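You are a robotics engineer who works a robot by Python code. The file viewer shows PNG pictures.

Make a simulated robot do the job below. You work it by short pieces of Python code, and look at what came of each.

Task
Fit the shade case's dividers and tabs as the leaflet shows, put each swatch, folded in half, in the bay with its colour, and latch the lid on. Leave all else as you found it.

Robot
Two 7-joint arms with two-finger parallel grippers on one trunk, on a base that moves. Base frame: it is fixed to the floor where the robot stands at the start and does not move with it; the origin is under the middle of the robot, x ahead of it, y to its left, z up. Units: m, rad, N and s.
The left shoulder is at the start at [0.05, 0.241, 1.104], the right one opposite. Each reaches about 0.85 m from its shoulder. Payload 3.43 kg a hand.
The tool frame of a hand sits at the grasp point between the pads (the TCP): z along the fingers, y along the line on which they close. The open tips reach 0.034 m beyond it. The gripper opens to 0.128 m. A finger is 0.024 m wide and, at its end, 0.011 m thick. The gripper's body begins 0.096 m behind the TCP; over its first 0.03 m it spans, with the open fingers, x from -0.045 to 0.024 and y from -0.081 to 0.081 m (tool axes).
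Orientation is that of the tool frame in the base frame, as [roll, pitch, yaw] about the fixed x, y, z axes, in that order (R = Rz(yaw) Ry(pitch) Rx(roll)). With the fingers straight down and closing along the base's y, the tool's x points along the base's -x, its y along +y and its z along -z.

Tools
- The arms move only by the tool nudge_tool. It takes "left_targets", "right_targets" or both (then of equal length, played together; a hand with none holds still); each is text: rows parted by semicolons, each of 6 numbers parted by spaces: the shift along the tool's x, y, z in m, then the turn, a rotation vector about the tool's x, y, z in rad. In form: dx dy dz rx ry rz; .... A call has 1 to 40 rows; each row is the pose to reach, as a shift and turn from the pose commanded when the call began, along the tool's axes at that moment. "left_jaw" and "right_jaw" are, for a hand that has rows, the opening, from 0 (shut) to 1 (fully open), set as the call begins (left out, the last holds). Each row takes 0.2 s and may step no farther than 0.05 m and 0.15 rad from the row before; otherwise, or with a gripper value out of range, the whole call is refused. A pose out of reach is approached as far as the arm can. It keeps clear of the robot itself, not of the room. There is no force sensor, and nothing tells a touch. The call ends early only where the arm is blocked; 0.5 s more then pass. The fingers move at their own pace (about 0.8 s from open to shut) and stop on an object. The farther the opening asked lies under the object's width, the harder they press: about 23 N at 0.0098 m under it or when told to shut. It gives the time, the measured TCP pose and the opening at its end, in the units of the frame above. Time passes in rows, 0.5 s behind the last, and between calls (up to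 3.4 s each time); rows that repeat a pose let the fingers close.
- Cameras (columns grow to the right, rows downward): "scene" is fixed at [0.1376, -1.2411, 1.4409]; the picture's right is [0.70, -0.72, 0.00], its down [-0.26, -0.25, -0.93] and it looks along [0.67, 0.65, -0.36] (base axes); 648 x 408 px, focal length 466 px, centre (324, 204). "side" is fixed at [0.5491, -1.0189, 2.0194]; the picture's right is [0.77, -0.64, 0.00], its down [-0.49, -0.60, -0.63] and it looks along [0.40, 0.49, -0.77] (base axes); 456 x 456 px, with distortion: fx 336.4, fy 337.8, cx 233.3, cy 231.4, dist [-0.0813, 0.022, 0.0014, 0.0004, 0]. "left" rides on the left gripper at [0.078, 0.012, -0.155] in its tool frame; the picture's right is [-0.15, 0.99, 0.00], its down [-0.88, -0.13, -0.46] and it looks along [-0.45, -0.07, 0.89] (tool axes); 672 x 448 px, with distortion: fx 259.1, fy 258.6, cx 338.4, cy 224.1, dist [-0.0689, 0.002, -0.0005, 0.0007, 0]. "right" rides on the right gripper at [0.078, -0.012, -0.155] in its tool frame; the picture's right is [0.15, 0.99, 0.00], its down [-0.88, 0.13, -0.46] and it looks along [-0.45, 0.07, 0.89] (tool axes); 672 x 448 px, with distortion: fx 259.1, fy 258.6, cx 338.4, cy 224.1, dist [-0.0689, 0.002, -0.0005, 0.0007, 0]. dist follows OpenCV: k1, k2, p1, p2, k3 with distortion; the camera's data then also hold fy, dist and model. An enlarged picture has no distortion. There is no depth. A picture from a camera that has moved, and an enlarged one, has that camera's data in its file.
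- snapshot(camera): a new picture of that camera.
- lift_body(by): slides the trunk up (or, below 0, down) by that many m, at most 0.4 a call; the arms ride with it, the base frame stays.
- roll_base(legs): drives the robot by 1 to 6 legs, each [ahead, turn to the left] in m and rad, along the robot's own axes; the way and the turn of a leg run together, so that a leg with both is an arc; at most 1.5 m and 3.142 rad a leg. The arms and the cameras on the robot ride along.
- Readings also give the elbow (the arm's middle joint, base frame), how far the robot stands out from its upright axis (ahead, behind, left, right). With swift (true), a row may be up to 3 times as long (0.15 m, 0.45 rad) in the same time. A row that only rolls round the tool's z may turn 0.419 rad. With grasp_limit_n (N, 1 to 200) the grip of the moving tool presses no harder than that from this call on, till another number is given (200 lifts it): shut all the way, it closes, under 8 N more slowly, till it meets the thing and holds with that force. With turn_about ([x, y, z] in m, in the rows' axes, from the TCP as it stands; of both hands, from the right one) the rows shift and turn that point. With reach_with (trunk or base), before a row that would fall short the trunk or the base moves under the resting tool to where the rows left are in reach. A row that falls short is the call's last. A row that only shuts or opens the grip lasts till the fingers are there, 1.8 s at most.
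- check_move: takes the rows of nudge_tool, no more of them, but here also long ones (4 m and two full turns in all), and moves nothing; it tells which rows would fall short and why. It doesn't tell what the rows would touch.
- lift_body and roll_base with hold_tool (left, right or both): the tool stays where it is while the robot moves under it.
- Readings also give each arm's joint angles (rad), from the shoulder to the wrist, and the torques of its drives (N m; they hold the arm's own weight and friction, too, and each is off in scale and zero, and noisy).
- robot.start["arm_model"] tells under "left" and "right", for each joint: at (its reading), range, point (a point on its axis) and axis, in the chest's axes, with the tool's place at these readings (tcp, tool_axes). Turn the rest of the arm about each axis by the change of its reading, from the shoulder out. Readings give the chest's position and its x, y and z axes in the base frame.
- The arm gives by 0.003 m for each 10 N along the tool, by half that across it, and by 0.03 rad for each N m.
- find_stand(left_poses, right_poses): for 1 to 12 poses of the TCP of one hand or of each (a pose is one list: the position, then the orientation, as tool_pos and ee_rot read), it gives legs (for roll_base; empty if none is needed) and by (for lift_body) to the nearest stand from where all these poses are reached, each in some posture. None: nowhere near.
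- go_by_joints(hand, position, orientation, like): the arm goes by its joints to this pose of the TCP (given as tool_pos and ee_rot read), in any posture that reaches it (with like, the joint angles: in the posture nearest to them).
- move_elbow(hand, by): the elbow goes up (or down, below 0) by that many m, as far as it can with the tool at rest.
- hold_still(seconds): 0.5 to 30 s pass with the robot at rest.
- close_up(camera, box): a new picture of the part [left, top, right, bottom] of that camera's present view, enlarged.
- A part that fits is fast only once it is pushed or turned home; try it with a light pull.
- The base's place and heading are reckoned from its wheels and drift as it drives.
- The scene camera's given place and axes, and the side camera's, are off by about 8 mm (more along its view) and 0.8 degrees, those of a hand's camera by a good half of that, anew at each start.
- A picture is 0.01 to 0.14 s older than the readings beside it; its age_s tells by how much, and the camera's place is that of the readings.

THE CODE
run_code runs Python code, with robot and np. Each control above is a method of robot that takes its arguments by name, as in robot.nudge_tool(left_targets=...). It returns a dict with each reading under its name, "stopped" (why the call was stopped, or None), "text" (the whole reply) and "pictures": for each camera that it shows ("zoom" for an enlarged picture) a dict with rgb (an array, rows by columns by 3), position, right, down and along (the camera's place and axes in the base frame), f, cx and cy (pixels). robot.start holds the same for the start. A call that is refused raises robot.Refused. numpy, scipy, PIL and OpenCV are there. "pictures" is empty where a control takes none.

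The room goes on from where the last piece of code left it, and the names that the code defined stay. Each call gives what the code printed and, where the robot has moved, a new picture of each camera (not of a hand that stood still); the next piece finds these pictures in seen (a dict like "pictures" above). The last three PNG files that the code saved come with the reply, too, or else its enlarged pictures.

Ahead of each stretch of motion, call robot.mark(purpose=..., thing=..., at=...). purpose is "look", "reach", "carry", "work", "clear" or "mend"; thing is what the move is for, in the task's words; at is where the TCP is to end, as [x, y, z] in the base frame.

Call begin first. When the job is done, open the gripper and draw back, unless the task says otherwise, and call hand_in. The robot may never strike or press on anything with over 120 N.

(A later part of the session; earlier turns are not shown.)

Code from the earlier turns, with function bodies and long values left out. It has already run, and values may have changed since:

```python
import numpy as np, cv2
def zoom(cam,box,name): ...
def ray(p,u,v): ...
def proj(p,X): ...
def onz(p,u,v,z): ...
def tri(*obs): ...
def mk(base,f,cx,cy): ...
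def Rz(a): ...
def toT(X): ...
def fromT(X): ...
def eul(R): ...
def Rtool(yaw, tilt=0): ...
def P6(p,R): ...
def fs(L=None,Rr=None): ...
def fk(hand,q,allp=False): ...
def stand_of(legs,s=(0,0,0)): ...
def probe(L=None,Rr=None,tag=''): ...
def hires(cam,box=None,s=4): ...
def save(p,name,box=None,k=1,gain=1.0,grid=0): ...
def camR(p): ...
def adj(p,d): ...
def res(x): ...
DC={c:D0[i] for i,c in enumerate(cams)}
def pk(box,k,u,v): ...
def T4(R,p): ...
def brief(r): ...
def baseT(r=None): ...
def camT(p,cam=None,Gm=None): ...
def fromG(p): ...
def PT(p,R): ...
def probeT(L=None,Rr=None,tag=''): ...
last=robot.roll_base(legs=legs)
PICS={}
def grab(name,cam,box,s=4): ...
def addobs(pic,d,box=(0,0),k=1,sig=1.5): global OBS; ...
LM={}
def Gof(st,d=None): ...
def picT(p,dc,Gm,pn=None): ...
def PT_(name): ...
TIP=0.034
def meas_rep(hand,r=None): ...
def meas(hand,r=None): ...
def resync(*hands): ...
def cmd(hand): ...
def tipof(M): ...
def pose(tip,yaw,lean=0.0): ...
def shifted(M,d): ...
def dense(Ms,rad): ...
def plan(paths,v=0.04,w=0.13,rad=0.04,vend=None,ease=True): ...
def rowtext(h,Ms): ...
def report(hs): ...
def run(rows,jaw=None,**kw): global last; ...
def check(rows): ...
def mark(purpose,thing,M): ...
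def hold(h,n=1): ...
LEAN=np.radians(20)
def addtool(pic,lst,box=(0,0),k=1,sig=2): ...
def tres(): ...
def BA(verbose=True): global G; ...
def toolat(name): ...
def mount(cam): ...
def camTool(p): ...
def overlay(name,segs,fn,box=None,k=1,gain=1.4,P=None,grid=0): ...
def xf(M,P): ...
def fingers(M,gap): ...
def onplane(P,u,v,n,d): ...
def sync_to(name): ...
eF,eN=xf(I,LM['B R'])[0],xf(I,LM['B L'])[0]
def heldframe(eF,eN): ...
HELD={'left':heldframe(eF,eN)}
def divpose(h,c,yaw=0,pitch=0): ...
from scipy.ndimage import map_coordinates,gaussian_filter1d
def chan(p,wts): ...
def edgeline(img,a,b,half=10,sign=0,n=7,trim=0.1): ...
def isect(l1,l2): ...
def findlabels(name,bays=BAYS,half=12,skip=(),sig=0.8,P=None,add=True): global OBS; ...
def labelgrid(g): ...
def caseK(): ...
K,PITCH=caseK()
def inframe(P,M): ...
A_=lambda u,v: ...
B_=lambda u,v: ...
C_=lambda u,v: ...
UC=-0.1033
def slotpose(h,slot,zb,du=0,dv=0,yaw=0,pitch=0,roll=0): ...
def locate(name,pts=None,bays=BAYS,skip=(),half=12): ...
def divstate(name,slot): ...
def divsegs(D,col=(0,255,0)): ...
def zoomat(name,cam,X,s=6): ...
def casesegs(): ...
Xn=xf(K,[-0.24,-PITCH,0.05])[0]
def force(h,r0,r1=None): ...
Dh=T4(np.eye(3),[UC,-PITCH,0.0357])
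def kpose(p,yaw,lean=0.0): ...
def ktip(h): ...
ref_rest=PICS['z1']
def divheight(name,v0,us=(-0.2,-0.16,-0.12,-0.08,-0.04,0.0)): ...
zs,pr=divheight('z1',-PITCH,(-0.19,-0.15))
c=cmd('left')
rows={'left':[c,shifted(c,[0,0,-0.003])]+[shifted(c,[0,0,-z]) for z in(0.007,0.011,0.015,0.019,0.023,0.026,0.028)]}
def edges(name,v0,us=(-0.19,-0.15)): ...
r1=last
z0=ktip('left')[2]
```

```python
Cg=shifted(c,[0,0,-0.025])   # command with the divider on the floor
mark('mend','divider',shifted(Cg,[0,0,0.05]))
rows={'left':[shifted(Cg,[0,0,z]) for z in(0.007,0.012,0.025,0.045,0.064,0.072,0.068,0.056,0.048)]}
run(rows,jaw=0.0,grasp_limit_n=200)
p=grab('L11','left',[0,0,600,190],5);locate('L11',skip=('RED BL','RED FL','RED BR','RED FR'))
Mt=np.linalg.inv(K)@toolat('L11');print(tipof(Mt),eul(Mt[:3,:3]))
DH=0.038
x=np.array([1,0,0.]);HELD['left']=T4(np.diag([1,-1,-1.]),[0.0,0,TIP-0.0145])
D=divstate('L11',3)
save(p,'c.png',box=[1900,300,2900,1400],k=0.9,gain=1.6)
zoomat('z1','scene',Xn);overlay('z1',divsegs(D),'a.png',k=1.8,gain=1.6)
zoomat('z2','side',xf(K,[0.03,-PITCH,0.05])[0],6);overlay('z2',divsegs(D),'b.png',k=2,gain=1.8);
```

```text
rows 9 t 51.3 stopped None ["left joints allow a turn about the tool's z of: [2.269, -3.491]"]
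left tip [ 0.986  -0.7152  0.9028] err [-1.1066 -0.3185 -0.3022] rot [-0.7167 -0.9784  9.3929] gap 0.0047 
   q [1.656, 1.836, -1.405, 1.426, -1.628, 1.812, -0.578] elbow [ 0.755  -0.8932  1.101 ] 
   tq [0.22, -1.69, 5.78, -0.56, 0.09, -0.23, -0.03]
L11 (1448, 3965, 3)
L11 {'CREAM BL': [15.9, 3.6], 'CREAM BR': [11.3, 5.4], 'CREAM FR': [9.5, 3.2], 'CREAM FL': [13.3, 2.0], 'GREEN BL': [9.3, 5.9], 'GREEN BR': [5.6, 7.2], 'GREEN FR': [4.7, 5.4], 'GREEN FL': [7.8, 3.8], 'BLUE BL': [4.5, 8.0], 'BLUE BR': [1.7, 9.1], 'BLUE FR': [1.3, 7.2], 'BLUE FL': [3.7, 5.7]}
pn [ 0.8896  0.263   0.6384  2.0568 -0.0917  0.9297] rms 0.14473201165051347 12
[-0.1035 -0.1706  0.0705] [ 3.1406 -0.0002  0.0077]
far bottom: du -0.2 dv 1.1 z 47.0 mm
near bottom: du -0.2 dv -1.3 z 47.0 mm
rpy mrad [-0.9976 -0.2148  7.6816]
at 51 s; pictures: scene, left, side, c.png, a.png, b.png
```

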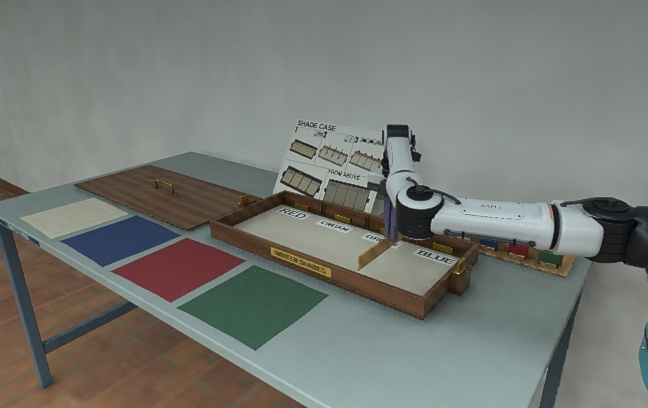

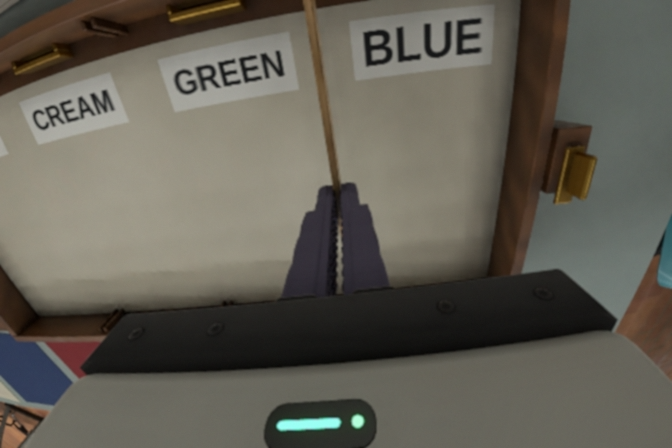

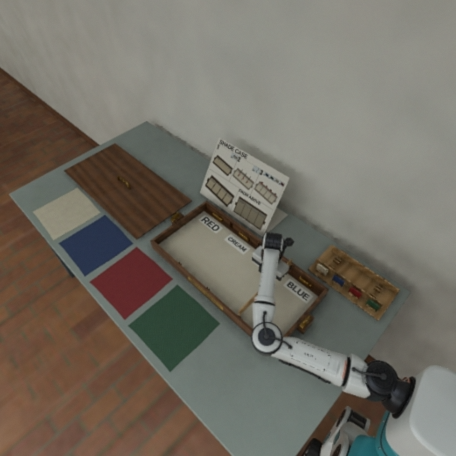

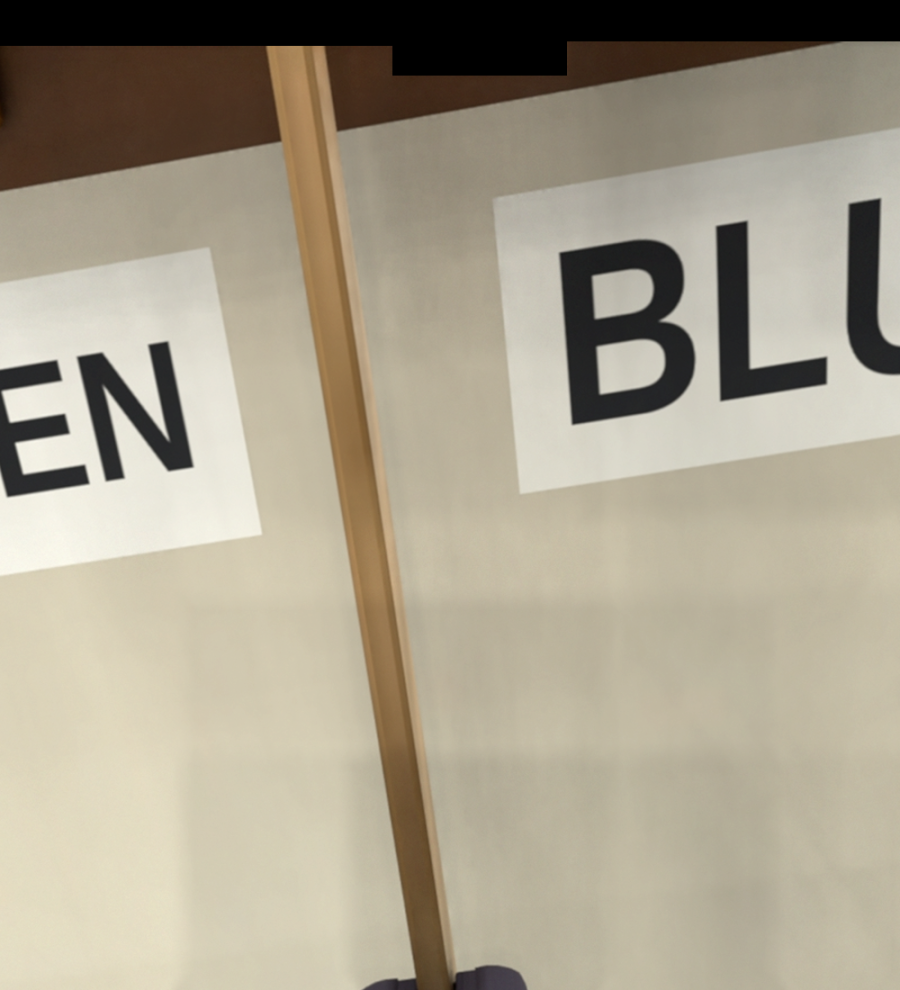

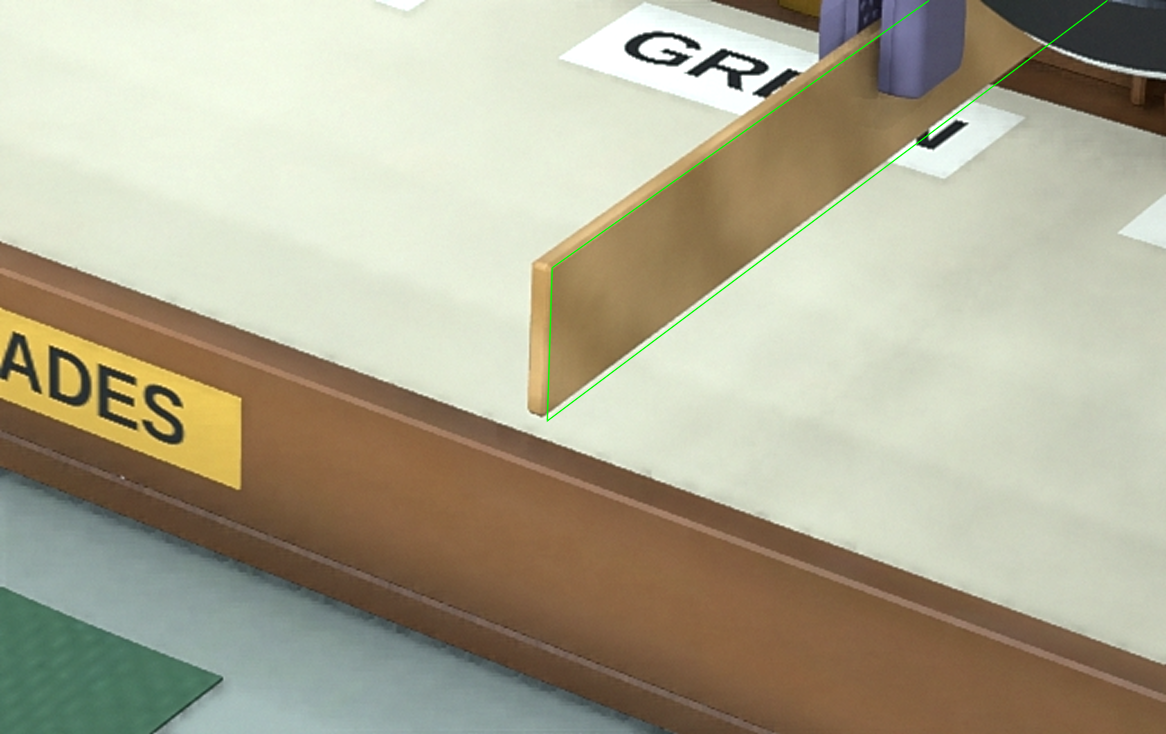

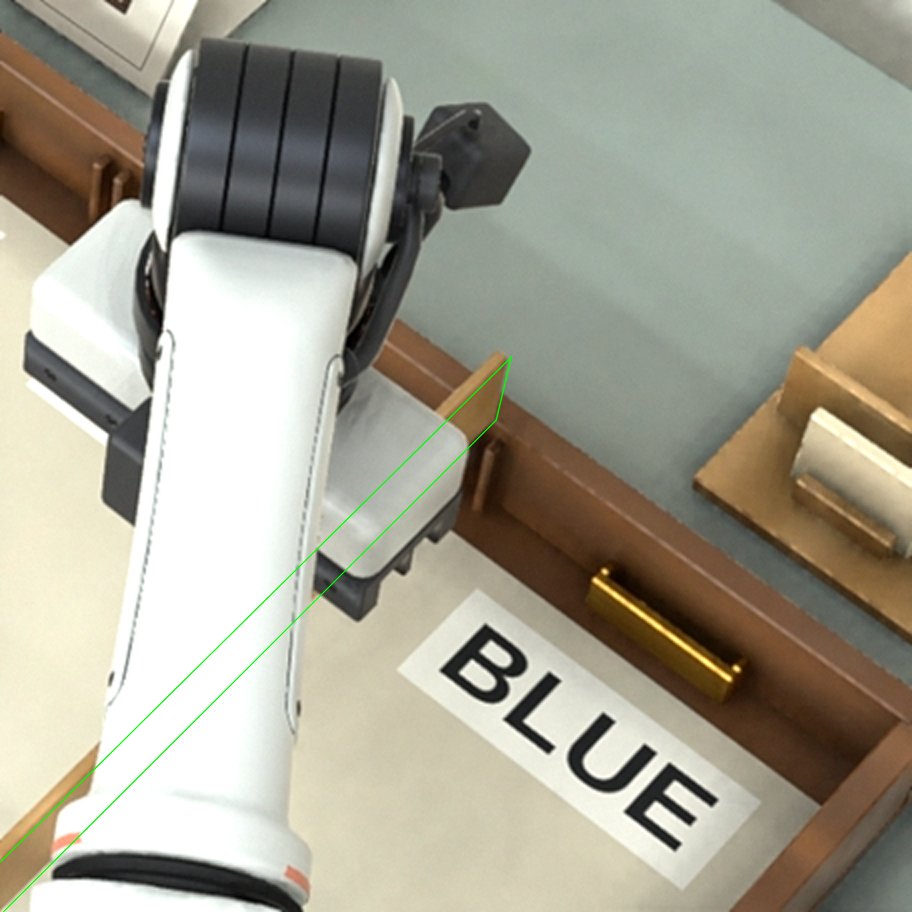

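```python
def heldlat(name,xs=(0.02,0.075)):
    """sideways place of the held divider's two outlines, in its own frame"""
    p=PICS[name];h=p['cam'];Q=inframe(adj(camTool(p),DC[h]),HELD[h]);img=chan(p,[0.3,0,-1.0])+500*(p['rgb'].sum(2)>0)
    s_=1 if h=='left' else -1;out=[]
    for y,z in((0.0025*s_,-0.0008),(-0.0025*s_,-DH+0.0008)):
        uv=proj(Q,np.array([[xs[0],y,z],[xs[1],y,z]]));ctr=proj(Q,np.array([xs[0],0,-0.01]))[0];d=uv[1]-uv[0]
        l=edgeline(img,uv[0],uv[1],10,np.sign(np.array([-d[1],d[0]])@(ctr-uv[0])),n=9,trim=0)
        a_,b_=onz(Q,*l[0],z),onz(Q,*l[1],z);k=(b_[1]-a_[1])/(b_[0]-a_[0]);out.append((a_[1]-k*a_[0],k,l[2]))
    o=np.array(out);print(name,'y0 mm',1000*o[:,0],'slope mrad',1000*o[:,1],'fit',o[:,2]);return o
heldlat('L11')
Hv=HELD['left'];HELD['left']=heldframe(eF,eN);heldlat('L5',(0.025,0.09));heldlat('L4',(0.025,0.075));HELD['left']=Hv
```

```text
L11 y0 mm [ 2.6936 -2.3337] slope mrad [-1.4211 -1.1076] fit [0.0772 0.2855]
L5 y0 mm [ 2.641  -2.2752] slope mrad [-0.0994 -1.3077] fit [0.04  0.272]
L4 y0 mm [ 2.6549 -2.1807] slope mrad [-0.6593 -5.0833] fit [0.0571 0.5224]
at 51 s; pictures: none, as the robot has not moved
```

```python
def fixpose(h,D,slot,zb,du=0):
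    """command that takes the held divider from D (case frame) to the slot's line"""
    return slotpose(h,slot,zb,du)@np.linalg.inv(K@D@np.linalg.inv(HELD[h]))
def about(h,dw):
    return dw@cmd(h)
mark('mend','divider',Cg)
tgt=about('left',fixpose('left',D,3,0.0385))
run(plan({'left':[tgt]},v=0.003))
p=grab('L12','left',[0,0,600,150],5);locate('L12',skip=('RED BL','RED FL','RED BR','RED FR'));D=divstate('L12',3)
```

```text
rows 5 t 52.4 stopped None ["left joints allow a turn about the tool's z of: [2.269, -3.491]"]
left tip [ 0.9872 -0.7148  0.8947] err [-0.146   0.0769  0.0877] rot [-3.7251 -2.1891  5.0716] gap 0.0047 
   q [1.646, 1.838, -1.422, 1.424, -1.621, 1.785, -0.586] elbow [ 0.755  -0.8932  1.101 ] 
   tq [0.33, -1.56, 5.56, -0.28, 0.06, -0.31, -0.02]
L12 (1224, 3965, 3)
L12 {'CREAM BL': [7.8, 6.9], 'CREAM BR': [4.7, 7.5], 'CREAM FR': [4.0, 5.9], 'CREAM FL': [6.5, 5.5], 'GREEN BL': [3.4, 7.6], 'GREEN BR': [1.0, 7.6], 'GREEN FR': [0.8, 6.1], 'GREEN FL': [2.8, 6.1], 'BLUE BL': [0.6, 7.8], 'BLUE BR': [-0.3, 7.6], 'BLUE FR': [-0.1, 6.6], 'BLUE FL': [0.5, 6.4]}
pn [ 0.9241 -0.1312 -0.0644  1.3102 -0.2501 -0.283 ] rms 0.14086998501401593 12
far bottom: du 1.0 dv 0.4 z 39.8 mm
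near bottom: du 1.0 dv 0.7 z 39.6 mm
rpy mrad [-1.379  -0.5763 -0.9731]
at 52 s; pictures: scene, left, side, 483_zoom.png, 484_zoom.png, 485_zoom.png
```

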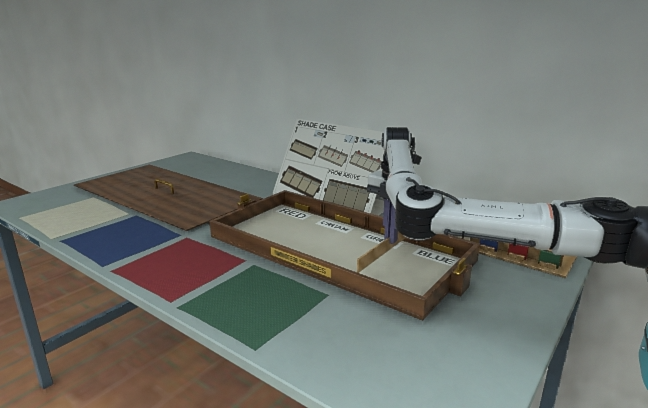

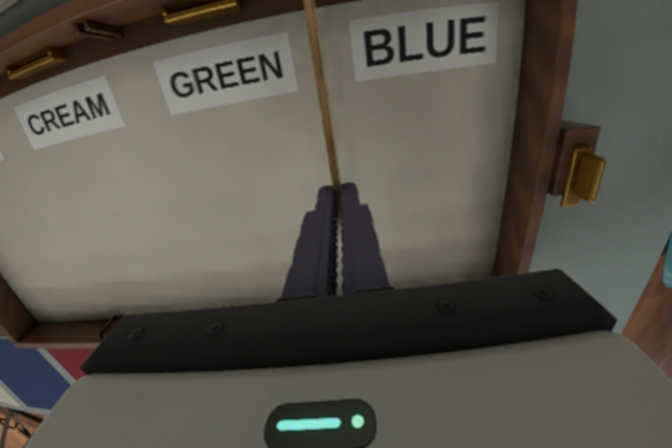

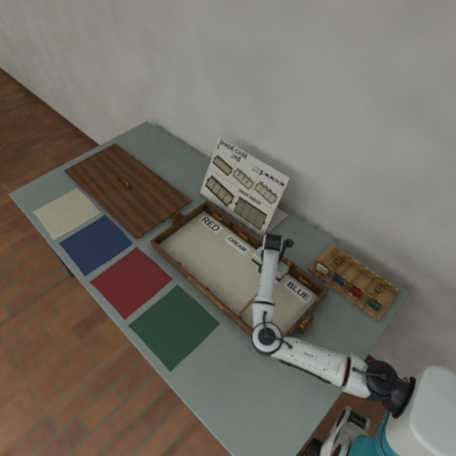

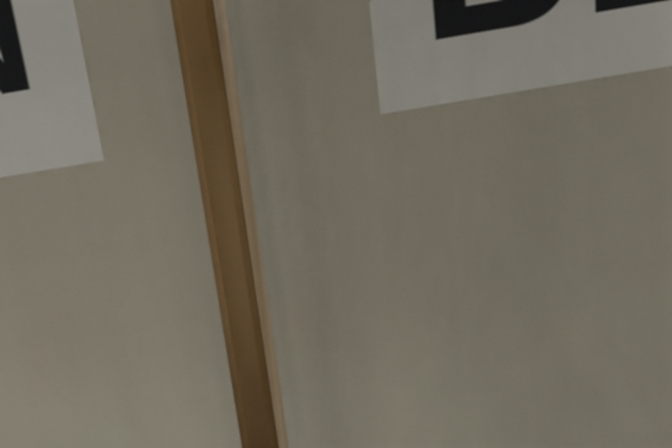

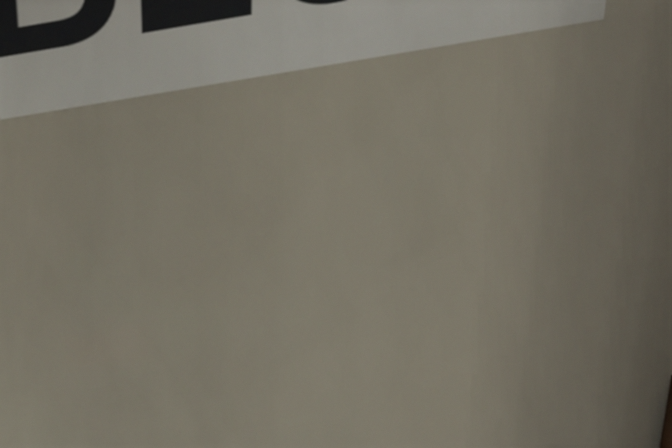

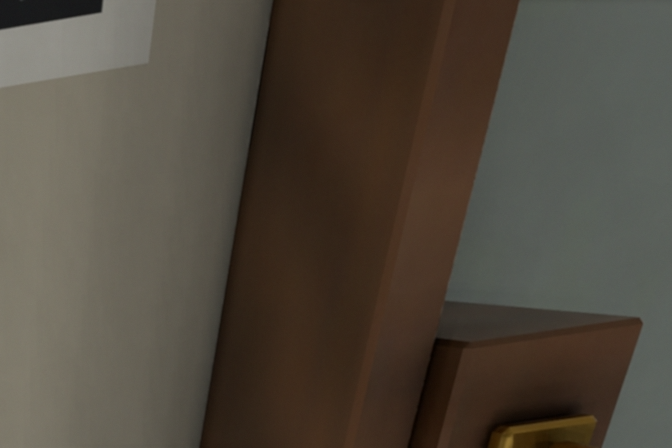

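```python
r1=last
c=shifted(cmd('left'),[-0.0008,-0.0006,0]);Cg=shifted(c,[0,0,-0.0400])
mark('work','divider',Cg)
run({'left':[shifted(c,[0,0,-z]) for z in(0.001,0.002,0.004,0.007,0.011,0.016)]})
print('F',force('left',r1))
zoomat('z1','scene',Xn);e=edges('z1',-PITCH);print(e)
zoomat('z2','side',xf(K,[0.03,-PITCH,0.05])[0],6);overlay('z2',divsegs(T4(np.eye(3),[UC,-PITCH,0.0237+DH])),'b.png',k=2,gain=1.8);overlay('z1',divsegs(T4(np.eye(3),[UC,-PITCH,0.0237+DH])),'a.png',k=1.2,gain=1.8);
```

```text
rows 6 t 54.1 stopped None ["left joints allow a turn about the tool's z of: [2.269, -3.491]"]
left tip [ 0.9865 -0.7153  0.8777] err [-0.0195  0.1579 -0.9123] rot [-3.7251 -2.1891  5.0716] gap 0.0047 
   q [1.627, 1.854, -1.468, 1.44, -1.604, 1.723, -0.583] elbow [ 0.7527 -0.8941  1.1036] 
   tq [-0.18, -1.53, 5.32, -1.14, -0.11, -0.12, -0.04]
F [-0.8  0.3 -0.7]
[(np.float64(11.75), np.float64(33.0)), (np.float64(11.25), np.float64(30.0))]
at 54 s; pictures: scene, left, side, b.png, a.png
```

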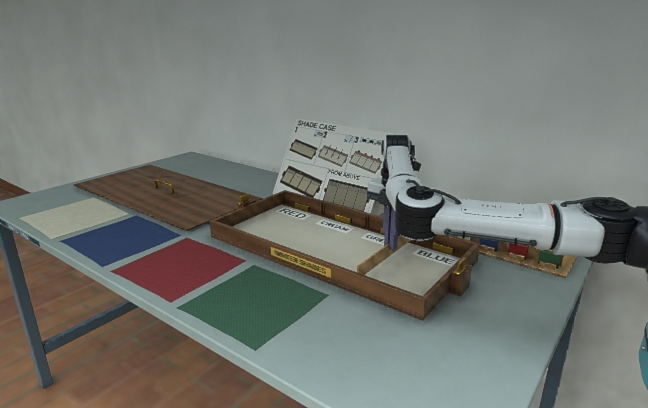

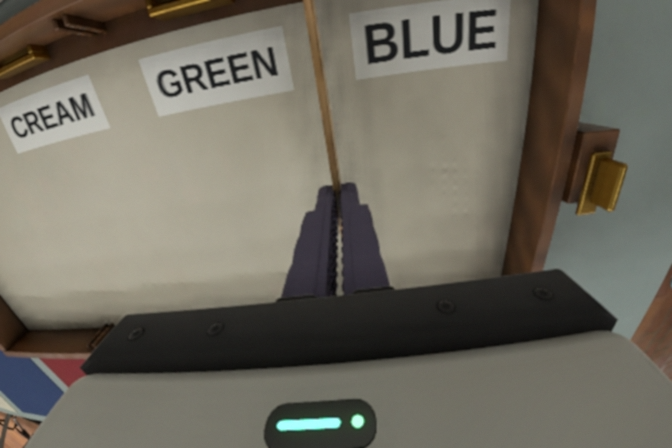

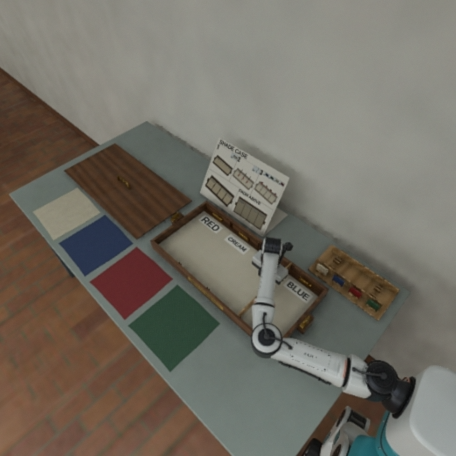

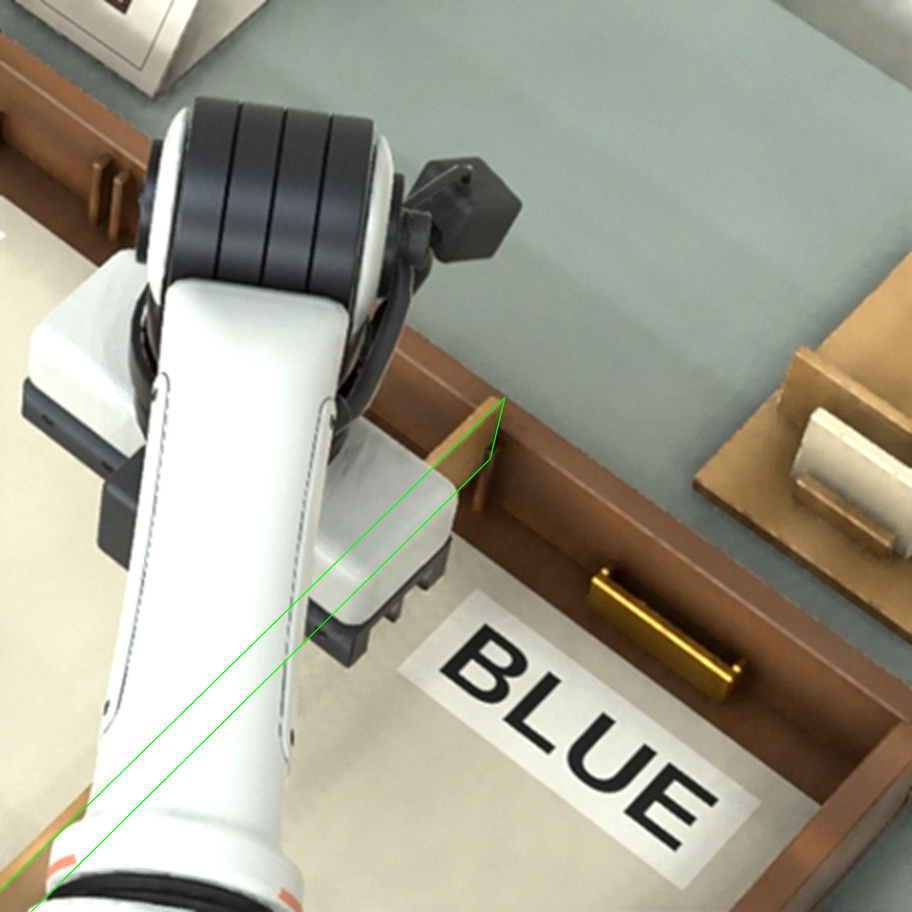

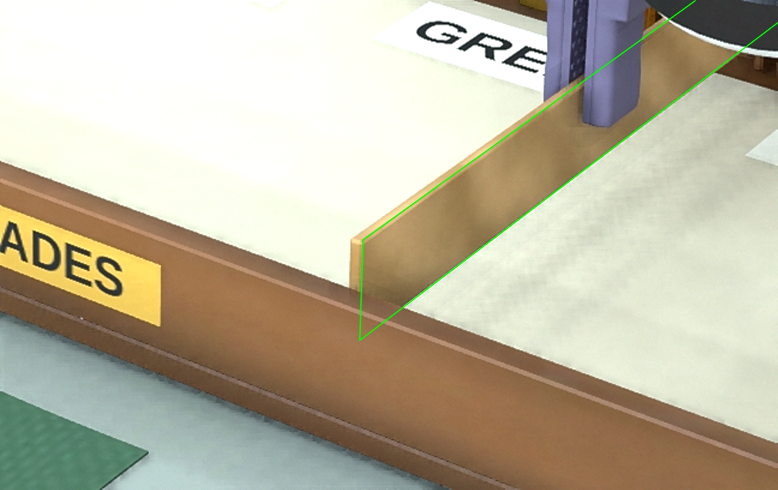

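```python
mark('work','divider',Cg)
run({'left':[shifted(Cg,[0,0,z]) for z in(0.018,0.009,0.002,-0.003,-0.008,-0.012)]})
print('F',force('left',r1),ktip('left'))
over=tipof(meas('left'))[2]-tipof(cmd('left'))[2]
cN=shifted(cmd('left'),[0,0,over-0.001])
run({'left':[shifted(cN,[0,0,-0.003]),cN,cN]},jaw=0.0,grasp_limit_n=2)
zoomat('z1','scene',Xn);print(edges('z1',-PITCH));z0=ktip('left')[2]
run({'left':[shifted(cN,[0,0,z]) for z in(0.002,0.0045)]})
print('F',force('left',r1),'rose',ktip('left')[2]-z0)
zoomat('z1','scene',Xn);overlay('z1',divsegs(Dh),'a.png',k=1.5,gain=1.6);print(edges('z1',-PITCH))
```

```text
rows 6 t 55.5 stopped None ["left joints allow a turn about the tool's z of: [2.269, -3.491]"]
left tip [ 0.9864 -0.7155  0.8435] err [-0.1586 -0.131   0.8878] rot [-1.7293 -4.1933  5.0719] gap 0.0049 
   q [1.588, 1.868, -1.552, 1.452, -1.578, 1.602, -0.581] elbow [ 0.7474 -0.8959  1.1027] 
   tq [-1.16, -0.52, 3.78, -0.32, 0.16, -0.07, 0.0]
F [-1.  -0.7 -5.1] [-0.1039 -0.1712  0.0111]
rows 3 t 57.0 stopped None ["left joints allow a turn about the tool's z of: [2.269, -3.491]"]
left tip [ 0.9864 -0.715   0.8414] err [-0.1927  0.3775 -1.1003] rot [-1.7293 -4.1933  5.0719] gap 0.0045 
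   q [1.585, 1.869, -1.555, 1.454, -1.576, 1.595, -0.581] elbow [ 0.745  -0.8985  1.1028] 
   tq [-0.18, -1.37, 5.65, -1.12, -0.03, -0.22, -0.02]
[(np.float64(1.0), np.float64(42.25)), (np.float64(1.0), np.float64(42.25))]
rows 2 t 57.9 stopped None ["left joints allow a turn about the tool's z of: [2.269, -3.491]"]
left tip [ 0.9863 -0.716   0.846 ] err [-0.3228 -0.6134 -1.0002] rot [-1.7293 -4.1933  5.0719] gap 0.0046 
   q [1.585, 1.869, -1.541, 1.452, -1.578, 1.609, -0.581] elbow [ 0.7446 -0.8946  1.103 ] 
   tq [0.6, -1.46, 5.67, -1.06, 0.02, -0.25, -0.03]
F [-0.4  0.2  0.9] rose 0.004600134120989141
[(np.float64(5.5), np.float64(46.75)), (np.float64(5.75), np.float64(46.75))]
at 58 s; pictures: scene, left, side, a.png
```

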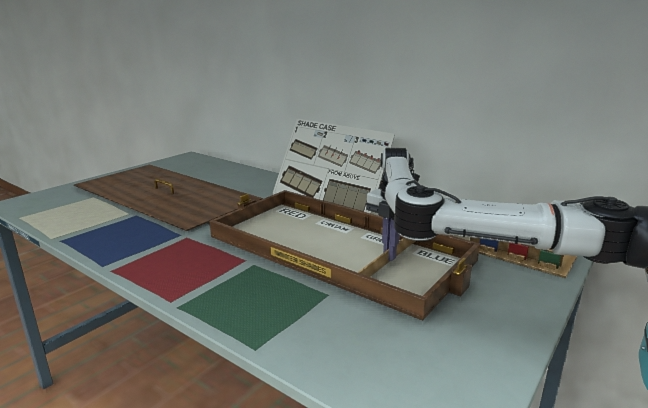

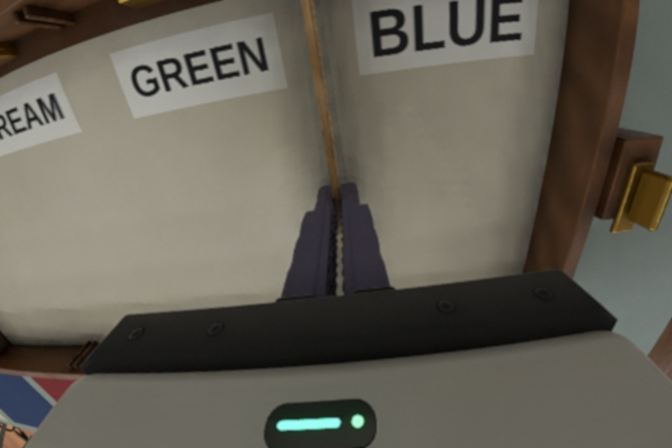

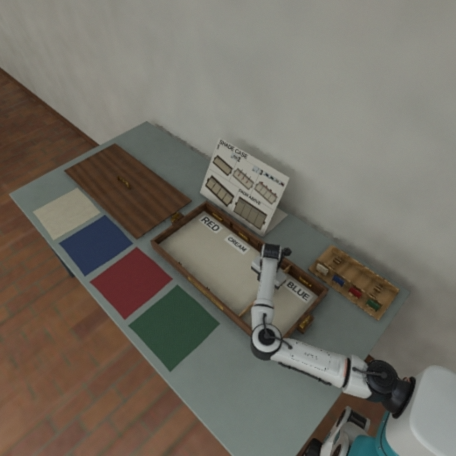

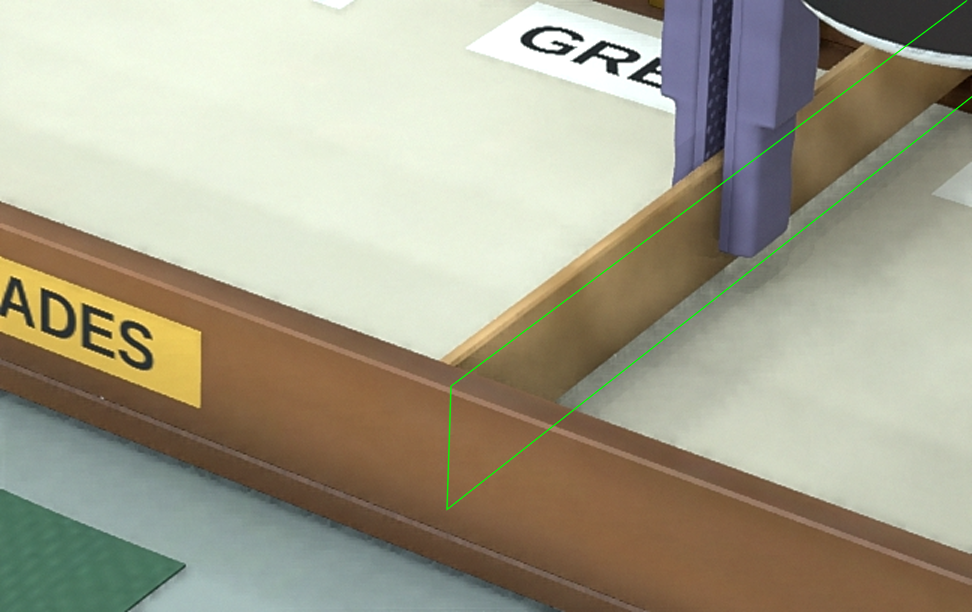

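```python
mark('mend','divider',Cg)
run({'left':[cN,cN]})
run({'left':[cN,shifted(cN,[0,0,0.004]),shifted(Cg,[0,0,-0.002])]},jaw=0.010,grasp_limit_n=200)
run(hold('left'),jaw=0.0)
r1=last
mark('work','divider',Cg)
run({'left':[shifted(Cg,[0,0,z]) for z in(-0.005,-0.009,-0.012,-0.014)]})
print('F',force('left',r1),ktip('left'))
over=tipof(meas('left'))[2]-tipof(cmd('left'))[2]
cN=shifted(cmd('left'),[0,0,over])
run({'left':[shifted(cN,[0,0,-0.004]),shifted(cN,[0,0,-0.001]),cN]},jaw=0.0,grasp_limit_n=2)
print('F',force('left',r1));zoomat('z1','scene',Xn);print(edges('z1',-PITCH));z0=ktip('left')[2]
run({'left':[shifted(cN,[0,0,z]) for z in(0.001,0.002)]})
print('F',force('left',r1),'rose',ktip('left')[2]-z0)
zoomat('z1','scene',Xn);overlay('z1',divsegs(Dh),'a.png',k=1.5,gain=1.6);print(edges('z1',-PITCH))
```

```text
rows 2 t 58.4 stopped None ["left joints allow a turn about the tool's z of: [2.269, -3.491]"]
left tip [ 0.9868 -0.7159  0.8411] err [ 0.1989 -0.4809 -1.4002] rot [-1.7293 -4.1933  5.0719] gap 0.0046 
   q [1.58, 1.869, -1.552, 1.456, -1.576, 1.595, -0.578] elbow [ 0.7446 -0.8946  1.103 ] 
   tq [-0.01, -0.71, 5.81, -0.75, 0.04, -0.3, 0.01]
rows 3 t 59.8 stopped None ["left joints allow a turn about the tool's z of: [2.269, -3.491]"]
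left tip [ 0.9863 -0.7153  0.8512] err [-0.3306  0.0943 -1.4122] rot [-1.7293 -4.1933  5.0719] gap 0.0095 
   q [1.581, 1.868, -1.52, 1.456, -1.58, 1.627, -0.578] elbow [ 0.7446 -0.8946  1.103 ] 
   tq [0.59, -1.33, 5.66, -1.05, 0.01, -0.19, -0.03]
rows 1 t 60.6 stopped None ["left joints allow a turn about the tool's z of: [2.269, -3.491]"]
left tip [ 0.9863 -0.7152  0.8512] err [-0.3176  0.1935 -1.4123] rot [-1.7293 -4.1933  5.0719] gap 0.004 
   q [1.581, 1.868, -1.52, 1.456, -1.58, 1.627, -0.578] elbow [ 0.7446 -0.8946  1.103 ] 
   tq [0.29, -0.99, 5.64, -0.76, 0.04, -0.28, -0.02]
rows 4 t 61.8 stopped None ["left joints allow a turn about the tool's z of: [2.269, -3.491]"]
left tip [ 0.9874 -0.715   0.8498] err [0.6869 0.1622 9.1877] rot [ 4.4475 -8.2062  5.0929] gap 0.0041 
   q [1.614, 1.868, -1.553, 1.452, -1.588, 1.62, -0.581] elbow [ 0.7453 -0.8974  1.1007] 
   tq [-3.26, -1.33, 0.55, -0.5, 0.17, -0.55, -0.03]
F [  1.3   0.1 -17.7] [-0.1029 -0.1707  0.0174]
rows 3 t 62.5 stopped None ["left joints allow a turn about the tool's z of: [2.269, -3.491]"]
left tip [ 0.9869 -0.715   0.8487] err [ 0.3293  0.5116 -1.1016] rot [-4.723  -4.1936  8.0662] gap 0.005 
   q [1.609, 1.862, -1.546, 1.445, -1.587, 1.63, -0.583] elbow [ 0.7517 -0.8972  1.0992] 
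   tq [0.23, -1.81, 5.99, -1.46, -0.44, -0.62, -0.05]
F [ 0.5  2.2 -0.3]
[(np.float64(0.75), np.float64(42.25)), (np.float64(0.5), np.float64(42.0))]
rows 2 t 63.1 stopped None ["left joints allow a turn about the tool's z of: [2.269, -3.491]"]
left tip [ 0.9869 -0.7136  0.8518] err [ 0.3995  1.814  -0.0018] rot [-1.7205 -0.1962  9.0748] gap 0.005 
   q [1.609, 1.864, -1.539, 1.449, -1.588, 1.637, -0.579] elbow [ 0.7489 -0.8988  1.1015] 
   tq [0.75, -1.36, 5.9, -0.95, -0.12, -0.25, -0.04]
F [-0.1  0.4  1.3] rose 0.003099331014613682
[(np.float64(2.5), np.float64(43.75)), (np.float64(-1.25), np.float64(43.75))]
at 63 s; pictures: scene, left, side, a.png
```

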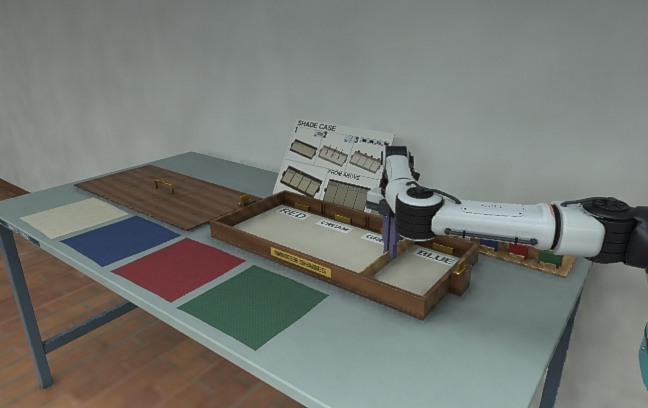

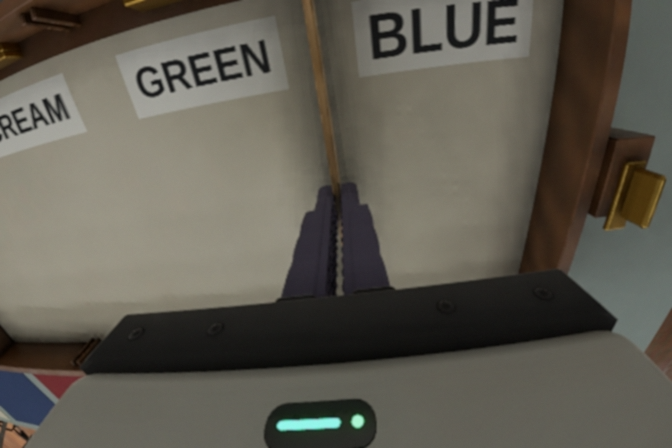

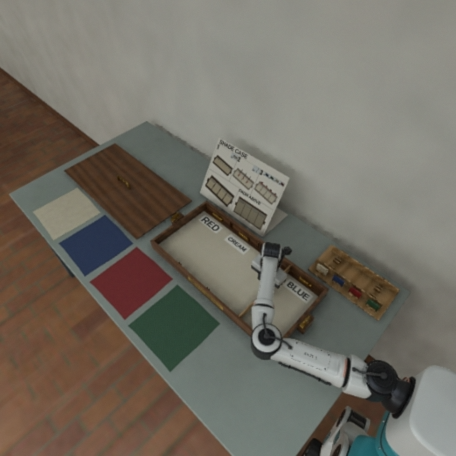

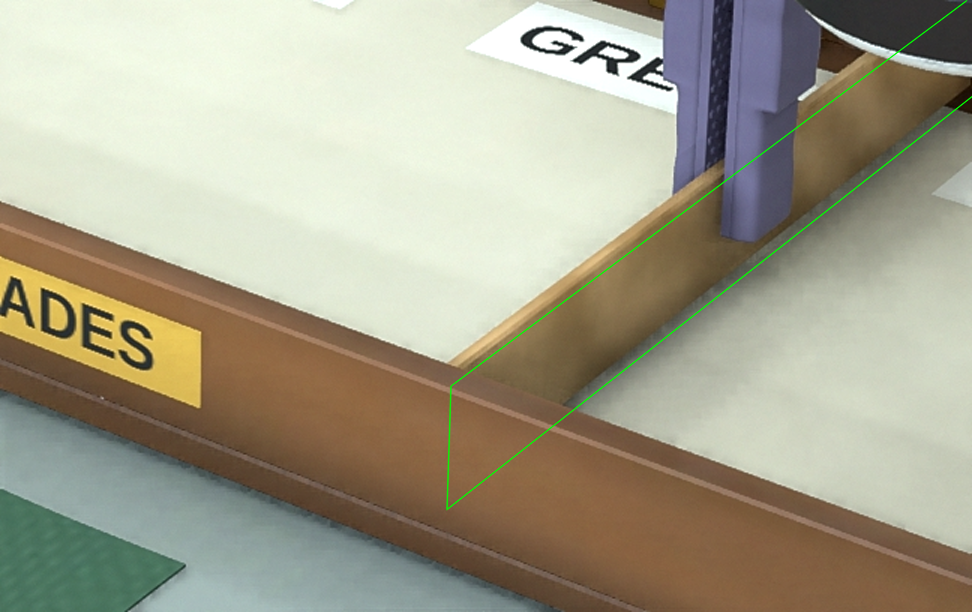

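```python
q=adj(camTool(PICS['0right']),DC['right'])
for uv in[(157,818),(1218,885),(352,612),(1075,687),(322,600)]: print(onplane(q,*pk([0,0],0.5,*uv),[1,0,0],0.024))
p=grab('Rw','right',[150,80,400,190],3);save(p,'a.png',k=1.2,gain=1.5,grid=100)
```

```text
[ 0.024  -0.0592 -0.1416]
[ 0.024   0.0578 -0.1409]
[ 0.024  -0.0622 -0.1156]
[ 0.024   0.0613 -0.1151]
[ 0.024  -0.0681 -0.1139]
Rw (487, 811, 3)
at 63 s; pictures: a.png
```

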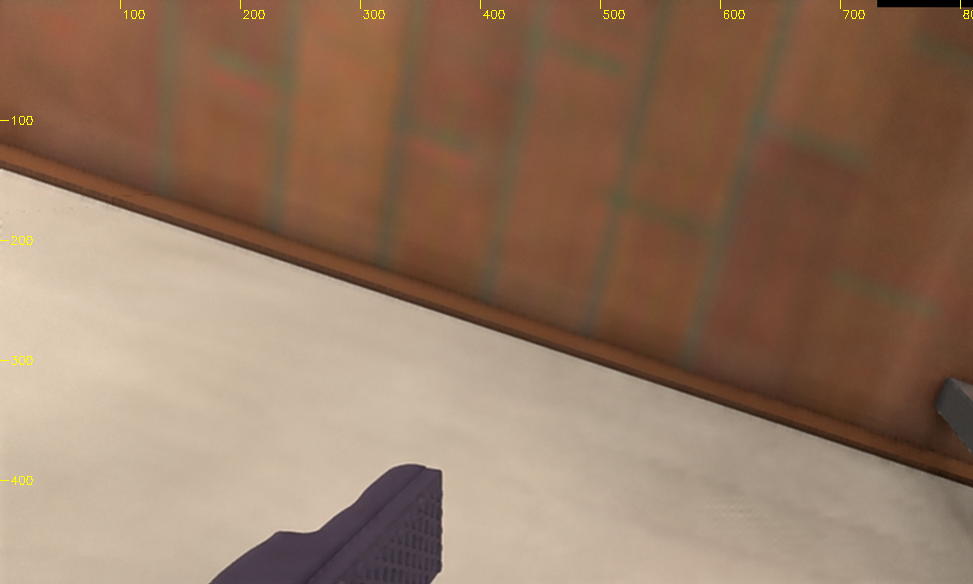

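```python
P=PT_('Rw')
print([onz(P,*pk([0,0],1.2,*uv),z) for uv,z in[((0,143),0),((900,445),0),((0,169),0.09),((972,487),0.09)]])
mark('work','divider',shifted(cN,[0,0,-0.001]))
run({'left':[shifted(cN,[0,0,-0.0015])]})
Cc=(LM['C L']+LM['C R'])/2;eC=LM['C L']-LM['C R'];yC=np.arctan2(-eC[0],eC[1]);print(Cc,yC)
gC=pose([Cc[0],Cc[1]+0.002,Cc[2]-0.020],1.5*np.pi+yC,LEAN)
c=cmd('left')
rows=plan({'left':[shifted(c,[0,0,0.045]),pose([1.17,-0.86,0.94],1.28*np.pi,LEAN*0.5),shifted(gC,[-0.01,0,0.09]),shifted(gC,[0,0,0.045])]},v=[0.02,0.04,0.04,0.025],rad=[0.015,0.08,0.03])
rows['left']=[c,c]+rows['left'];check(rows)
mark('reach','divider',gC)
run(rows,jaw=0.016,grasp_limit_n=200)
p=grab('L13','left',[240,0,560,290],5);save(p,'a.png',k=0.6,gain=1.5,grid=100)
zoomat('z1','scene',Xn);print(edges('z1',-PITCH))
```

```text
[array([ 1.4551, -2.2023,  0.    ]), array([ 1.4559, -1.1507,  0.    ]), array([ 1.4613, -2.1427,  0.09  ]), array([ 1.4571, -1.0744,  0.09  ])]
rows 1 t 63.7 stopped None ["left joints allow a turn about the tool's z of: [2.269, -3.491]"]
left tip [ 0.986  -0.7154  0.8489] err [-0.4429  0.0079  0.5985] rot [-1.7205 -0.1962  9.0748] gap 0.005 
   q [1.606, 1.868, -1.545, 1.452, -1.587, 1.627, -0.579] elbow [ 0.7485 -0.8972  1.1034] 
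   tq [-0.63, -1.8, 4.89, -1.11, 0.09, -0.33, -0.06]
[ 1.3566 -0.9434  0.8656] 0.00337940090407743
21 rows: every row is in reach
rows 21 t 68.8 stopped None ["left joints allow a turn about the tool's z of: [4.887, -1.222]"]
left tip [ 1.3576 -0.9389  0.891 ] err [1.0224 2.3356 0.3338] rot [3.7969 1.5349 0.8097] gap 0.0155 
   q [1.607, 0.752, -1.492, 1.267, -1.915, 1.792, 1.869] elbow [ 1.0711 -0.9481  1.113 ] 
   tq [13.46, -0.6, 5.24, -0.62, -0.36, -0.18, -0.05]
L13 (1637, 1852, 3)
[(np.float64(0.25), np.float64(41.75)), (np.float64(0.25), np.float64(41.75))]
at 69 s; pictures: scene, left, side, a.png
```

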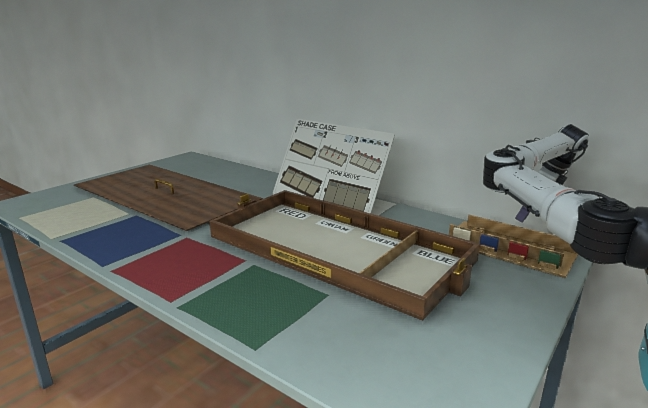

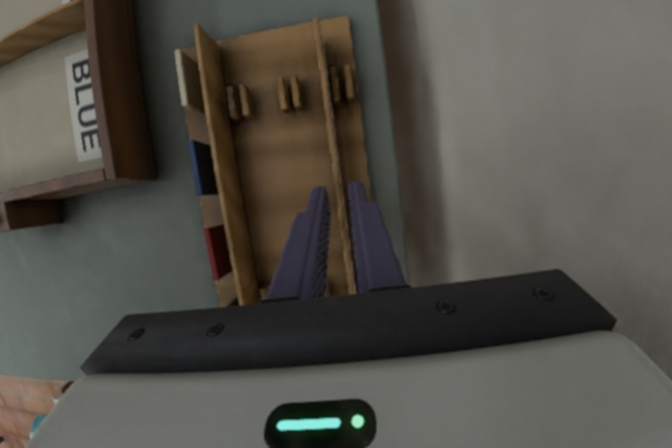

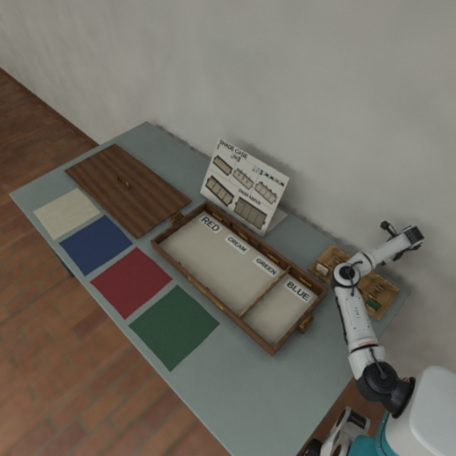

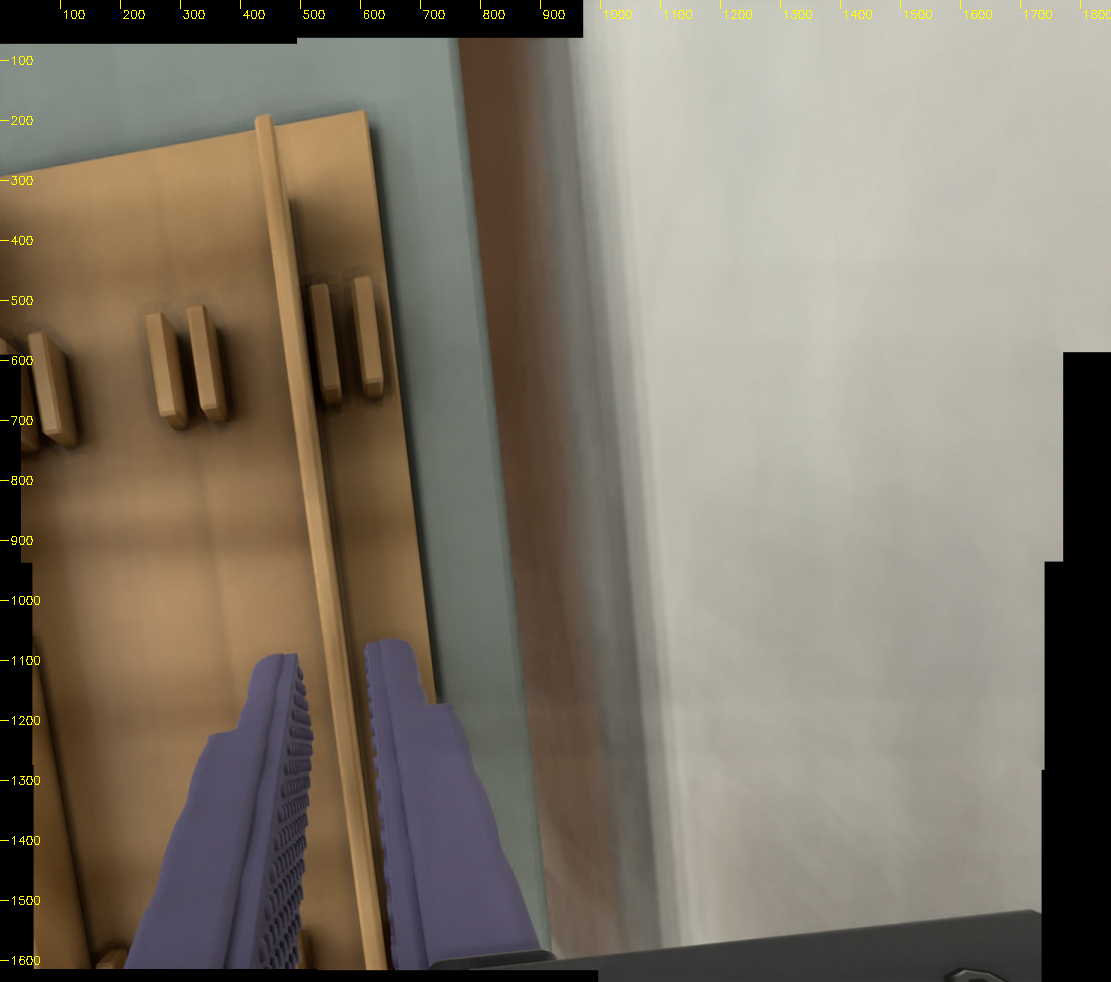

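```python
p=grab('L13','left',[40,0,400,200],5)
overlay('L13',[([LM[n]],(255,0,0)) for n in LM if ' ' in n],'a.png',k=0.7,gain=1.5);
```

```text
L13 (1315, 2255, 3)
at 69 s; pictures: a.png
```

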